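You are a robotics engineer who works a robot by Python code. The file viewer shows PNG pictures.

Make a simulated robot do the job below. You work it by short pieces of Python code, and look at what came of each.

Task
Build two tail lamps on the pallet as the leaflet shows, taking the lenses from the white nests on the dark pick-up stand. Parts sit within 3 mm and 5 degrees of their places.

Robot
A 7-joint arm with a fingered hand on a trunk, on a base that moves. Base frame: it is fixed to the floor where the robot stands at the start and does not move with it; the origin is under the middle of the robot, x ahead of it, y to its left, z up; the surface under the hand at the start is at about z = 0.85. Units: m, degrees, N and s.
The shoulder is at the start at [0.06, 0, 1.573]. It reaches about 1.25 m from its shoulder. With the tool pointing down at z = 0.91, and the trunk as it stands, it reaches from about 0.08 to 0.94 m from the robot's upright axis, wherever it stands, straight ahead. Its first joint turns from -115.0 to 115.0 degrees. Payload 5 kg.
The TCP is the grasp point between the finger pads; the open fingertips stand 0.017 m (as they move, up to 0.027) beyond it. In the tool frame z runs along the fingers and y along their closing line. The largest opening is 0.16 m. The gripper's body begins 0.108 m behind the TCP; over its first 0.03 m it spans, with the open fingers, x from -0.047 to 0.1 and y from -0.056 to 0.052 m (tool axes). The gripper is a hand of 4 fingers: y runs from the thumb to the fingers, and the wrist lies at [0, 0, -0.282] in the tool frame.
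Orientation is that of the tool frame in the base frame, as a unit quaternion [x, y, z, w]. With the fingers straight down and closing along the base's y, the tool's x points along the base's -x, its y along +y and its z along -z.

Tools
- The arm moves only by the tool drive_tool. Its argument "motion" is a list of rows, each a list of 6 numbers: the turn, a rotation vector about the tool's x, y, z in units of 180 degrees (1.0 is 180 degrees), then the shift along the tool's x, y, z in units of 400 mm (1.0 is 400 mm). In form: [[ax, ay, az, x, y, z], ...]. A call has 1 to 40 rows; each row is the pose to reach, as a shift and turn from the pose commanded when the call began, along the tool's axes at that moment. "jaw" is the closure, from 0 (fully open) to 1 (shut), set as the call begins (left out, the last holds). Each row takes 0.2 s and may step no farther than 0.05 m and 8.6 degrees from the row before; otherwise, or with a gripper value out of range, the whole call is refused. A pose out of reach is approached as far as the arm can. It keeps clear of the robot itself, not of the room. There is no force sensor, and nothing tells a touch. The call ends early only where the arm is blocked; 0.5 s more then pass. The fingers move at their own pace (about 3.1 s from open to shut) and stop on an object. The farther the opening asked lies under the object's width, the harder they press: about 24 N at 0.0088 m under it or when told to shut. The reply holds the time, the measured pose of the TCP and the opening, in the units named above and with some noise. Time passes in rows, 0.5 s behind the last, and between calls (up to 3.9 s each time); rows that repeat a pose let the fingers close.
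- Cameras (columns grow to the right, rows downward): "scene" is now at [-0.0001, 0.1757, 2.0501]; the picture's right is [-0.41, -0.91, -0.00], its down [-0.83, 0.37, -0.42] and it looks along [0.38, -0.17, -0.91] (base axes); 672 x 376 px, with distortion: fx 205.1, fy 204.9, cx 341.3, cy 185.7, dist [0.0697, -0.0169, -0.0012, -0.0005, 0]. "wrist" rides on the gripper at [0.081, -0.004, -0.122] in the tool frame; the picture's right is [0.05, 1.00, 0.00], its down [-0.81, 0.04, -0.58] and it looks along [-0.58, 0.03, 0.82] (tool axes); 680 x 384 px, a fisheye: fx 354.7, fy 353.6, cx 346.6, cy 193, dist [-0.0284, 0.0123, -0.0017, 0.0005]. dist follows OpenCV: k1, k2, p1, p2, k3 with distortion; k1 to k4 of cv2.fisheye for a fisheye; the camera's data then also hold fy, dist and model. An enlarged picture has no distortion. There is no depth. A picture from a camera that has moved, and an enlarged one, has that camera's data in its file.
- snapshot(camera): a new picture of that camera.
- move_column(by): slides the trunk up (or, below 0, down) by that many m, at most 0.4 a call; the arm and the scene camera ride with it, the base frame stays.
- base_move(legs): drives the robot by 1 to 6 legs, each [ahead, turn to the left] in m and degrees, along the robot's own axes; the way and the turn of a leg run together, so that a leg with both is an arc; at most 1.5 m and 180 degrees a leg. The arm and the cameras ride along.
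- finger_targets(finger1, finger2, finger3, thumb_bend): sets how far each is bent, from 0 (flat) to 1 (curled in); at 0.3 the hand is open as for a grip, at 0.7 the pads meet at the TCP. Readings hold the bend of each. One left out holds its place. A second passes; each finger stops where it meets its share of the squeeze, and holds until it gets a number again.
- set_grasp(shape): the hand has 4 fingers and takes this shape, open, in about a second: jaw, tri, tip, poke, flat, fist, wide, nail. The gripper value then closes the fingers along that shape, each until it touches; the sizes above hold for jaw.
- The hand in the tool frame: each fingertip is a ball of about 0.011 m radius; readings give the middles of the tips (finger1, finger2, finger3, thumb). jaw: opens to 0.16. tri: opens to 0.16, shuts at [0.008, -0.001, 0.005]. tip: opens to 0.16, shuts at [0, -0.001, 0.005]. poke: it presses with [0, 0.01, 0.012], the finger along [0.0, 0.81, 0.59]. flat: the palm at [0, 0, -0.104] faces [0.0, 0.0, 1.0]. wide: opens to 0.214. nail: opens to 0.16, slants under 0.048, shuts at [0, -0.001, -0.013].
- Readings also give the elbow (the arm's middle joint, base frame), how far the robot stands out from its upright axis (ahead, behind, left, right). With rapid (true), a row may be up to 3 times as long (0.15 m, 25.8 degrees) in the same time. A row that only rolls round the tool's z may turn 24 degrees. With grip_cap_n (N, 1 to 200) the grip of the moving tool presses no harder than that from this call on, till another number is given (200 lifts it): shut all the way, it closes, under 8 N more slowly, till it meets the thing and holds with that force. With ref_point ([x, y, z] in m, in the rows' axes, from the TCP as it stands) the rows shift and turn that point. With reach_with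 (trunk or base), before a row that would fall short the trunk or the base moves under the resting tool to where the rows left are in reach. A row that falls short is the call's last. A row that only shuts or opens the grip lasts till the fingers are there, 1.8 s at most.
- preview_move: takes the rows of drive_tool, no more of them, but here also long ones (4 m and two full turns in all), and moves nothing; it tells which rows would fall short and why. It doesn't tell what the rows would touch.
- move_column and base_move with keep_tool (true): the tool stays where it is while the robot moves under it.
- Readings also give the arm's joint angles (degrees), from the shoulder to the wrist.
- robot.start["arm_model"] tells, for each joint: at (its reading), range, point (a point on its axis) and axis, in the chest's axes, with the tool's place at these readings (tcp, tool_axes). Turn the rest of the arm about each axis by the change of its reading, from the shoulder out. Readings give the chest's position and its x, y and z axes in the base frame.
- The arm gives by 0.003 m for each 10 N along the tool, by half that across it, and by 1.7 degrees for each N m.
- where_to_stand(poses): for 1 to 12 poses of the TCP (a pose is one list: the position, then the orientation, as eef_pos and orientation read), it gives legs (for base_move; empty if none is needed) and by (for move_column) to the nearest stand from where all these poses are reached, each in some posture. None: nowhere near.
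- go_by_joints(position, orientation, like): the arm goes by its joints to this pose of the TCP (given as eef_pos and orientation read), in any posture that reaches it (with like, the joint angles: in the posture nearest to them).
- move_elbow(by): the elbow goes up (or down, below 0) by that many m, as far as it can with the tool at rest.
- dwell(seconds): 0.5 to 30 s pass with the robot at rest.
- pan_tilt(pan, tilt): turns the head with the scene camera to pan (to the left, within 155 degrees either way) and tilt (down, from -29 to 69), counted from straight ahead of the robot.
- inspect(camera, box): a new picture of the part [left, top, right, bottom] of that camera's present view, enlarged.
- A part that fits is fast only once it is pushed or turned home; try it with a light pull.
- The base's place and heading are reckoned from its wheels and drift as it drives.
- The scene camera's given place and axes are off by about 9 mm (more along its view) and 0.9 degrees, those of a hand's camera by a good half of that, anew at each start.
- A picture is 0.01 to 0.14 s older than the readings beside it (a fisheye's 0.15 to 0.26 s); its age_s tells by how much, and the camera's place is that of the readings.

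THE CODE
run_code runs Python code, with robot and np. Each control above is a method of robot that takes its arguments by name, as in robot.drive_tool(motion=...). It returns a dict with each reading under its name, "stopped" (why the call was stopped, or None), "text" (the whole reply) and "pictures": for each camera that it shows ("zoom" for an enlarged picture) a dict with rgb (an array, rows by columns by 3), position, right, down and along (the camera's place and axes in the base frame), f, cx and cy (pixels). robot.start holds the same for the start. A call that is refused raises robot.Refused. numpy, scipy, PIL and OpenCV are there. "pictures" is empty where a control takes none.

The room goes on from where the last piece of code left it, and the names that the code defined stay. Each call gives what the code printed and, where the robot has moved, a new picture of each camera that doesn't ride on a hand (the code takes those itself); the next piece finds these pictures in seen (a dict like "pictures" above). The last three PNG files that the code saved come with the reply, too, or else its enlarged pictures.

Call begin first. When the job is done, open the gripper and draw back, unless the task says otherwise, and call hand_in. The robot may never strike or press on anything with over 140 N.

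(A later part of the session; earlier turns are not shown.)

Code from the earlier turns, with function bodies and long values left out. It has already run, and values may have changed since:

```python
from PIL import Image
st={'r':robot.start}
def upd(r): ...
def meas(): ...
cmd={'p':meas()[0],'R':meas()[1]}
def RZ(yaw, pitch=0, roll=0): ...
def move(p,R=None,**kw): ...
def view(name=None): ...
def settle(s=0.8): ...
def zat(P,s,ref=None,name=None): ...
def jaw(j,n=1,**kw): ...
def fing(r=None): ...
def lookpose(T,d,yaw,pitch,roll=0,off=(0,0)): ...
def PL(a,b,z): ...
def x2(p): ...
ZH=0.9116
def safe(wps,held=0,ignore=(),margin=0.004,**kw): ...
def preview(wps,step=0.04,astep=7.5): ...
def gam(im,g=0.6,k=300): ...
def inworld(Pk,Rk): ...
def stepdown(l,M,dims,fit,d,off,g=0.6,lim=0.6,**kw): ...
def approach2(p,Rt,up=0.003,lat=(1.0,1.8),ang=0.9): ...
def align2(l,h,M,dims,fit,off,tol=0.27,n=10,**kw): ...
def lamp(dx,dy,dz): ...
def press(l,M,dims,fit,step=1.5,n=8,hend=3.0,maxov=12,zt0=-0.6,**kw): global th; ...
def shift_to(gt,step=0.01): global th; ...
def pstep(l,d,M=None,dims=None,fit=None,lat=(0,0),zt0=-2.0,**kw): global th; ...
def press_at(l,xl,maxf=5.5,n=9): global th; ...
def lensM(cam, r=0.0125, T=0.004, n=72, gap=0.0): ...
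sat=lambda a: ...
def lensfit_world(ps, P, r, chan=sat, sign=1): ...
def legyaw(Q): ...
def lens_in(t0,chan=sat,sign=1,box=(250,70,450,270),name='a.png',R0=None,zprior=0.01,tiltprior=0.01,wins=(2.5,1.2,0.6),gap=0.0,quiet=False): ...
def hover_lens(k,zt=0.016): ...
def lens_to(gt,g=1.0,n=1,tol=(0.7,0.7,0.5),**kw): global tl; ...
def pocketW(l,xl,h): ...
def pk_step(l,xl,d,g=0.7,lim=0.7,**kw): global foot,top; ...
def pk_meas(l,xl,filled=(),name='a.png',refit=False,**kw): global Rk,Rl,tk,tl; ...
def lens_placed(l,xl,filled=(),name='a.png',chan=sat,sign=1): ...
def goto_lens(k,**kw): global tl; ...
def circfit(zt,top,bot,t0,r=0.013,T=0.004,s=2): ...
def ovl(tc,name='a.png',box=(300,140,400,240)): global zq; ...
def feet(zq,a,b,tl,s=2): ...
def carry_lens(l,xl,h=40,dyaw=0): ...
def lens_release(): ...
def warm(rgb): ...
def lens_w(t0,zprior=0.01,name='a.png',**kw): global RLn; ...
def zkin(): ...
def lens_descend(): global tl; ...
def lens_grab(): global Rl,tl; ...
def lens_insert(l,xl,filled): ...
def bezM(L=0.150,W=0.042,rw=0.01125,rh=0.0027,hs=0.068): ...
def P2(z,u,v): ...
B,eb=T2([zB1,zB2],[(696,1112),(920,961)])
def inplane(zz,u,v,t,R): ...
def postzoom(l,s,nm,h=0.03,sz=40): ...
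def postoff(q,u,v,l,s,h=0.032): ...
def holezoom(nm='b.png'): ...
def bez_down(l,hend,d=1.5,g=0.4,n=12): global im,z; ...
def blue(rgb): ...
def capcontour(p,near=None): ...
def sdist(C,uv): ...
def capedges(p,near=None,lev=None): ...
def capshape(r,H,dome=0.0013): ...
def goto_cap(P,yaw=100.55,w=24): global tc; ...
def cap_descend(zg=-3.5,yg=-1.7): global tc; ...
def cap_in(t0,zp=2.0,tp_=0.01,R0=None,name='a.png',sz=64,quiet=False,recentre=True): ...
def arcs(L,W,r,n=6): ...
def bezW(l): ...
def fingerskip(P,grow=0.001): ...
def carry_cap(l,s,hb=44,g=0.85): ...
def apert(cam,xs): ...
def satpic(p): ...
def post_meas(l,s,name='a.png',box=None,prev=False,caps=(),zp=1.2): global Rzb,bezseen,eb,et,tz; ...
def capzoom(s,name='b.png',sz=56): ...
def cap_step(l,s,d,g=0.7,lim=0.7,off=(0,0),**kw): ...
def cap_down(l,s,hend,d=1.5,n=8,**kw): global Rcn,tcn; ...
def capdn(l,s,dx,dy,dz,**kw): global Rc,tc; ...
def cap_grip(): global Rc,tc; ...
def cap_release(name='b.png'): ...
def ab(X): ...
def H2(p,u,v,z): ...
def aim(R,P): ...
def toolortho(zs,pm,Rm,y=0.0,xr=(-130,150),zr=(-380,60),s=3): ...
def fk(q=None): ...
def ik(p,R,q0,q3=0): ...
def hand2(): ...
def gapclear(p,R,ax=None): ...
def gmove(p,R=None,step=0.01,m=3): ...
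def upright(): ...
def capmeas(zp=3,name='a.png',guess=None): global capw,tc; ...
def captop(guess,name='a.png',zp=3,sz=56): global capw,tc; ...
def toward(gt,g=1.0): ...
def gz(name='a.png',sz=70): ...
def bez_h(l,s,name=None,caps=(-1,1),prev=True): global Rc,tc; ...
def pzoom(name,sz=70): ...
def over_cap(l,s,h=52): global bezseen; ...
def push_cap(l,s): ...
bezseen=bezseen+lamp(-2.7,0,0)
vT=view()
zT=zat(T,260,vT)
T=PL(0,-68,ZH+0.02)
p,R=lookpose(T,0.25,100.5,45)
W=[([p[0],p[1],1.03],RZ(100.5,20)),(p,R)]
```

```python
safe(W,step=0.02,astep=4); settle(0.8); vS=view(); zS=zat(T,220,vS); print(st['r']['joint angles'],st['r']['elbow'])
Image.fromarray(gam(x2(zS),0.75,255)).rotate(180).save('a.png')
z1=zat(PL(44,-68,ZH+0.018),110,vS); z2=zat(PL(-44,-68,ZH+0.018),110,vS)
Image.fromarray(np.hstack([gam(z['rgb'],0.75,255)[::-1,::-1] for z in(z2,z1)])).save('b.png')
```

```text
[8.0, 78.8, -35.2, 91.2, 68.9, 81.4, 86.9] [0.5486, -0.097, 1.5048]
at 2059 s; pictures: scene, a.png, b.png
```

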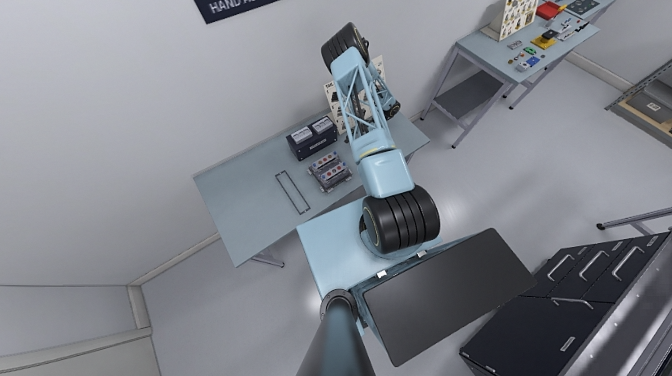

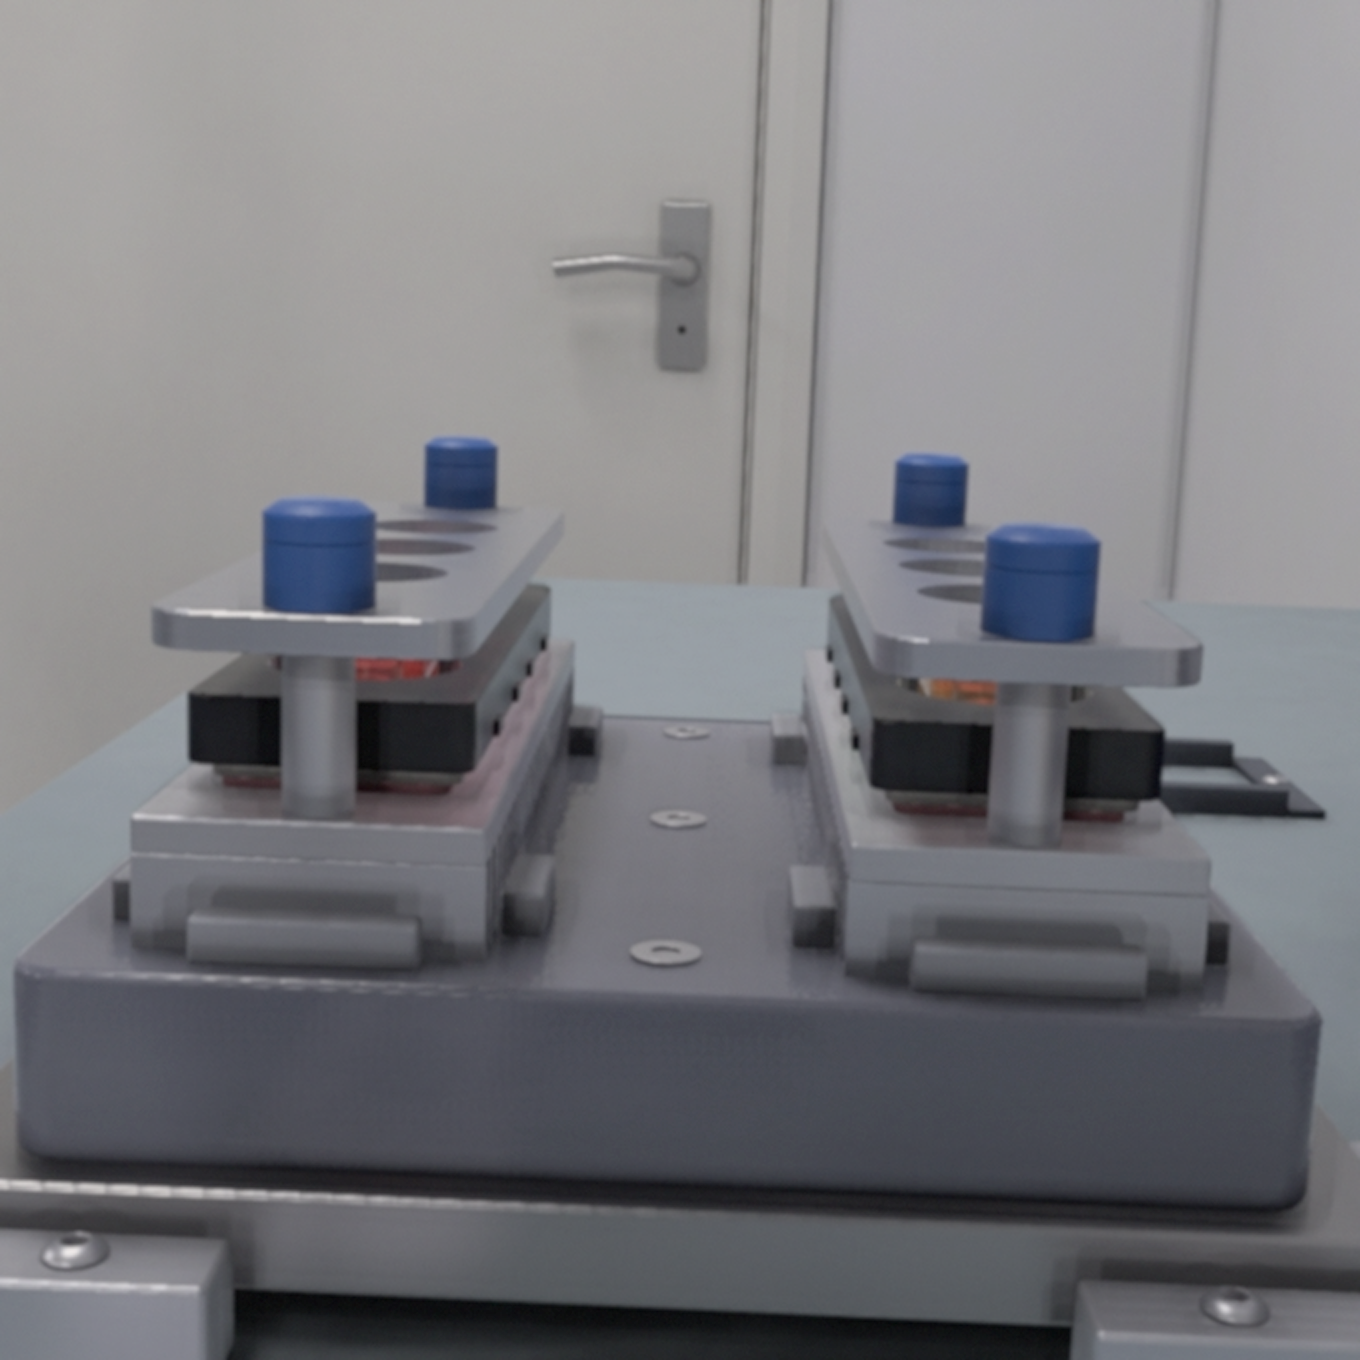

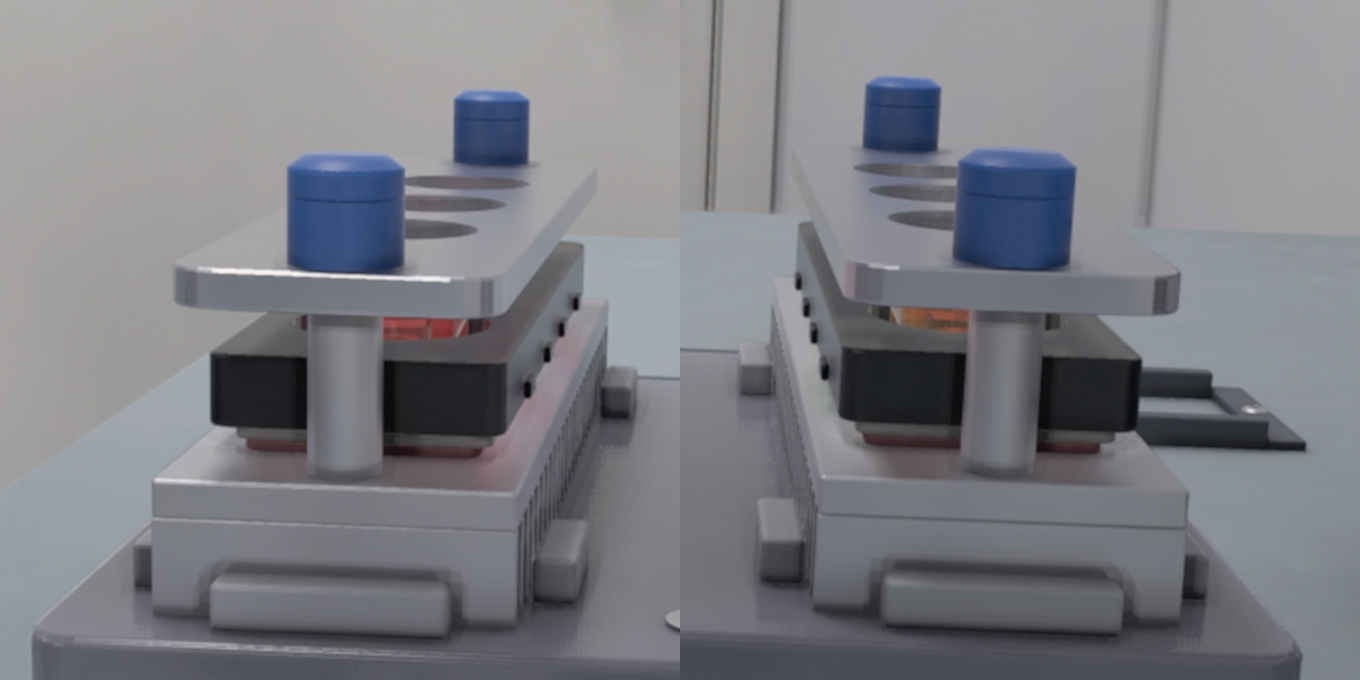

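```python
p=cmd['p'].copy()
W=[([p[0],p[1]-0.02,1.05],RZ(100.5,25)),([0.50,-0.40,1.18],RZ(100.5,0))]
print(preview(W)); safe(W,step=0.025,astep=4); jaw(0.0,3,grip_cap_n=200); settle(3); fing(); print(meas()[0],st['r']['joint angles'])
zs=robot.inspect(camera='scene',box=[270,105,380,200])['pictures']['zoom']; Image.fromarray(gam(zs['rgb'],0.8,255)).resize((1344,756),Image.BICUBIC).save('a.png')
```

```text
every row is in reach
fingertips at the last pose, as now bent (base frame): [[0.383, -0.453, 1.195], [0.435, -0.413, 1.173], [0.372, -0.394, 1.195], [0.569, -0.388, 1.176]]
2066.7 nail w 0.1589 bend [0.01, 0.3, 0.01, 0.3] tips [[29.4, 124.7, -15.0], [0.1, 89.4, 6.2], [-30.3, 125.3, -14.7], [0.0, -92.1, 3.8]]
[ 0.5008 -0.4012  1.1825] [-4.0, 56.3, -63.4, 114.1, 64.5, 55.7, 75.7]
at 2067 s; pictures: scene, a.png
```

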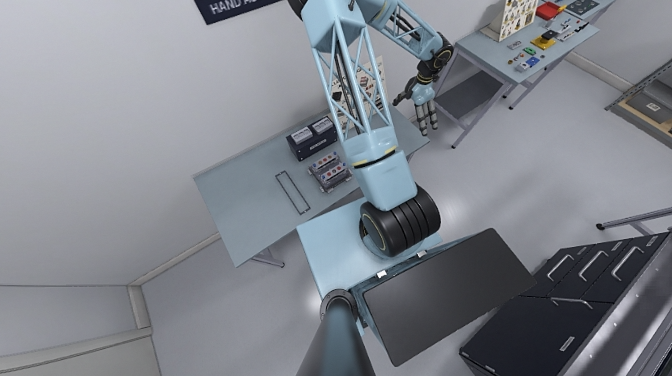

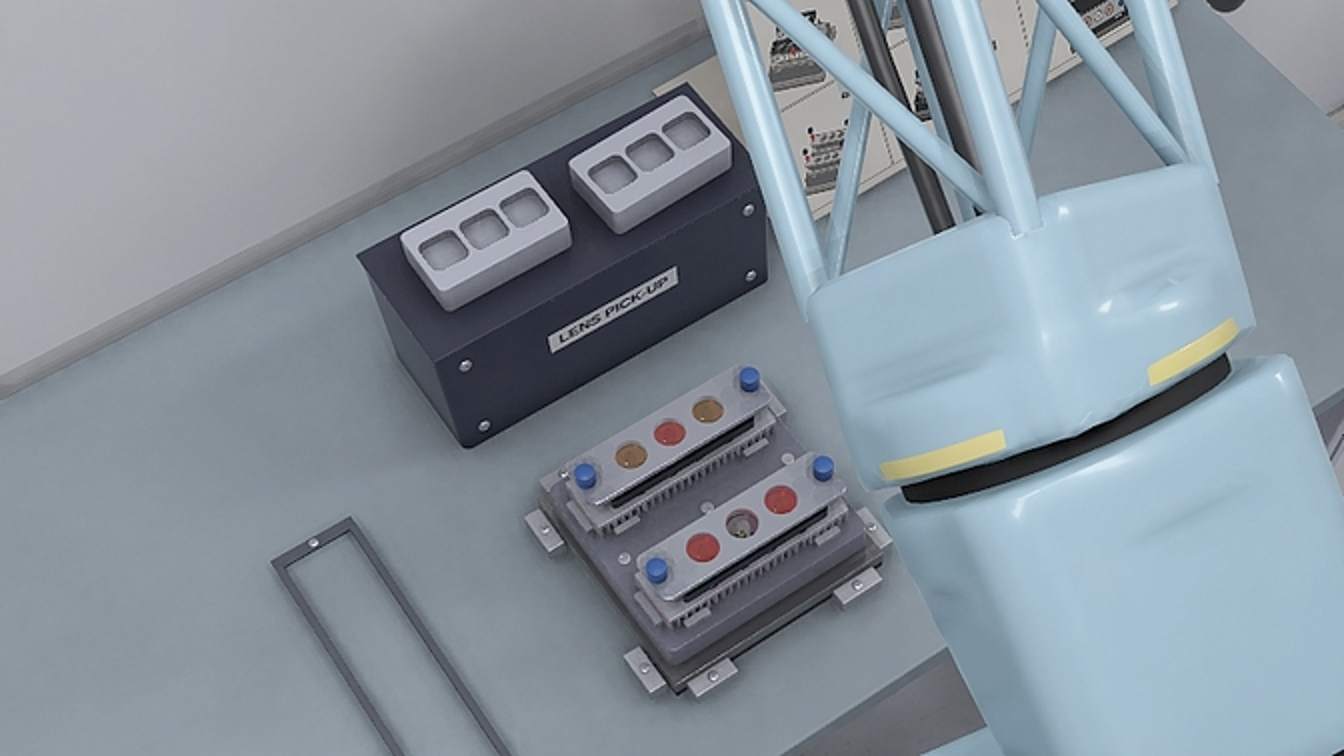

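Request:
hand_in()

```text
Handed in.
```

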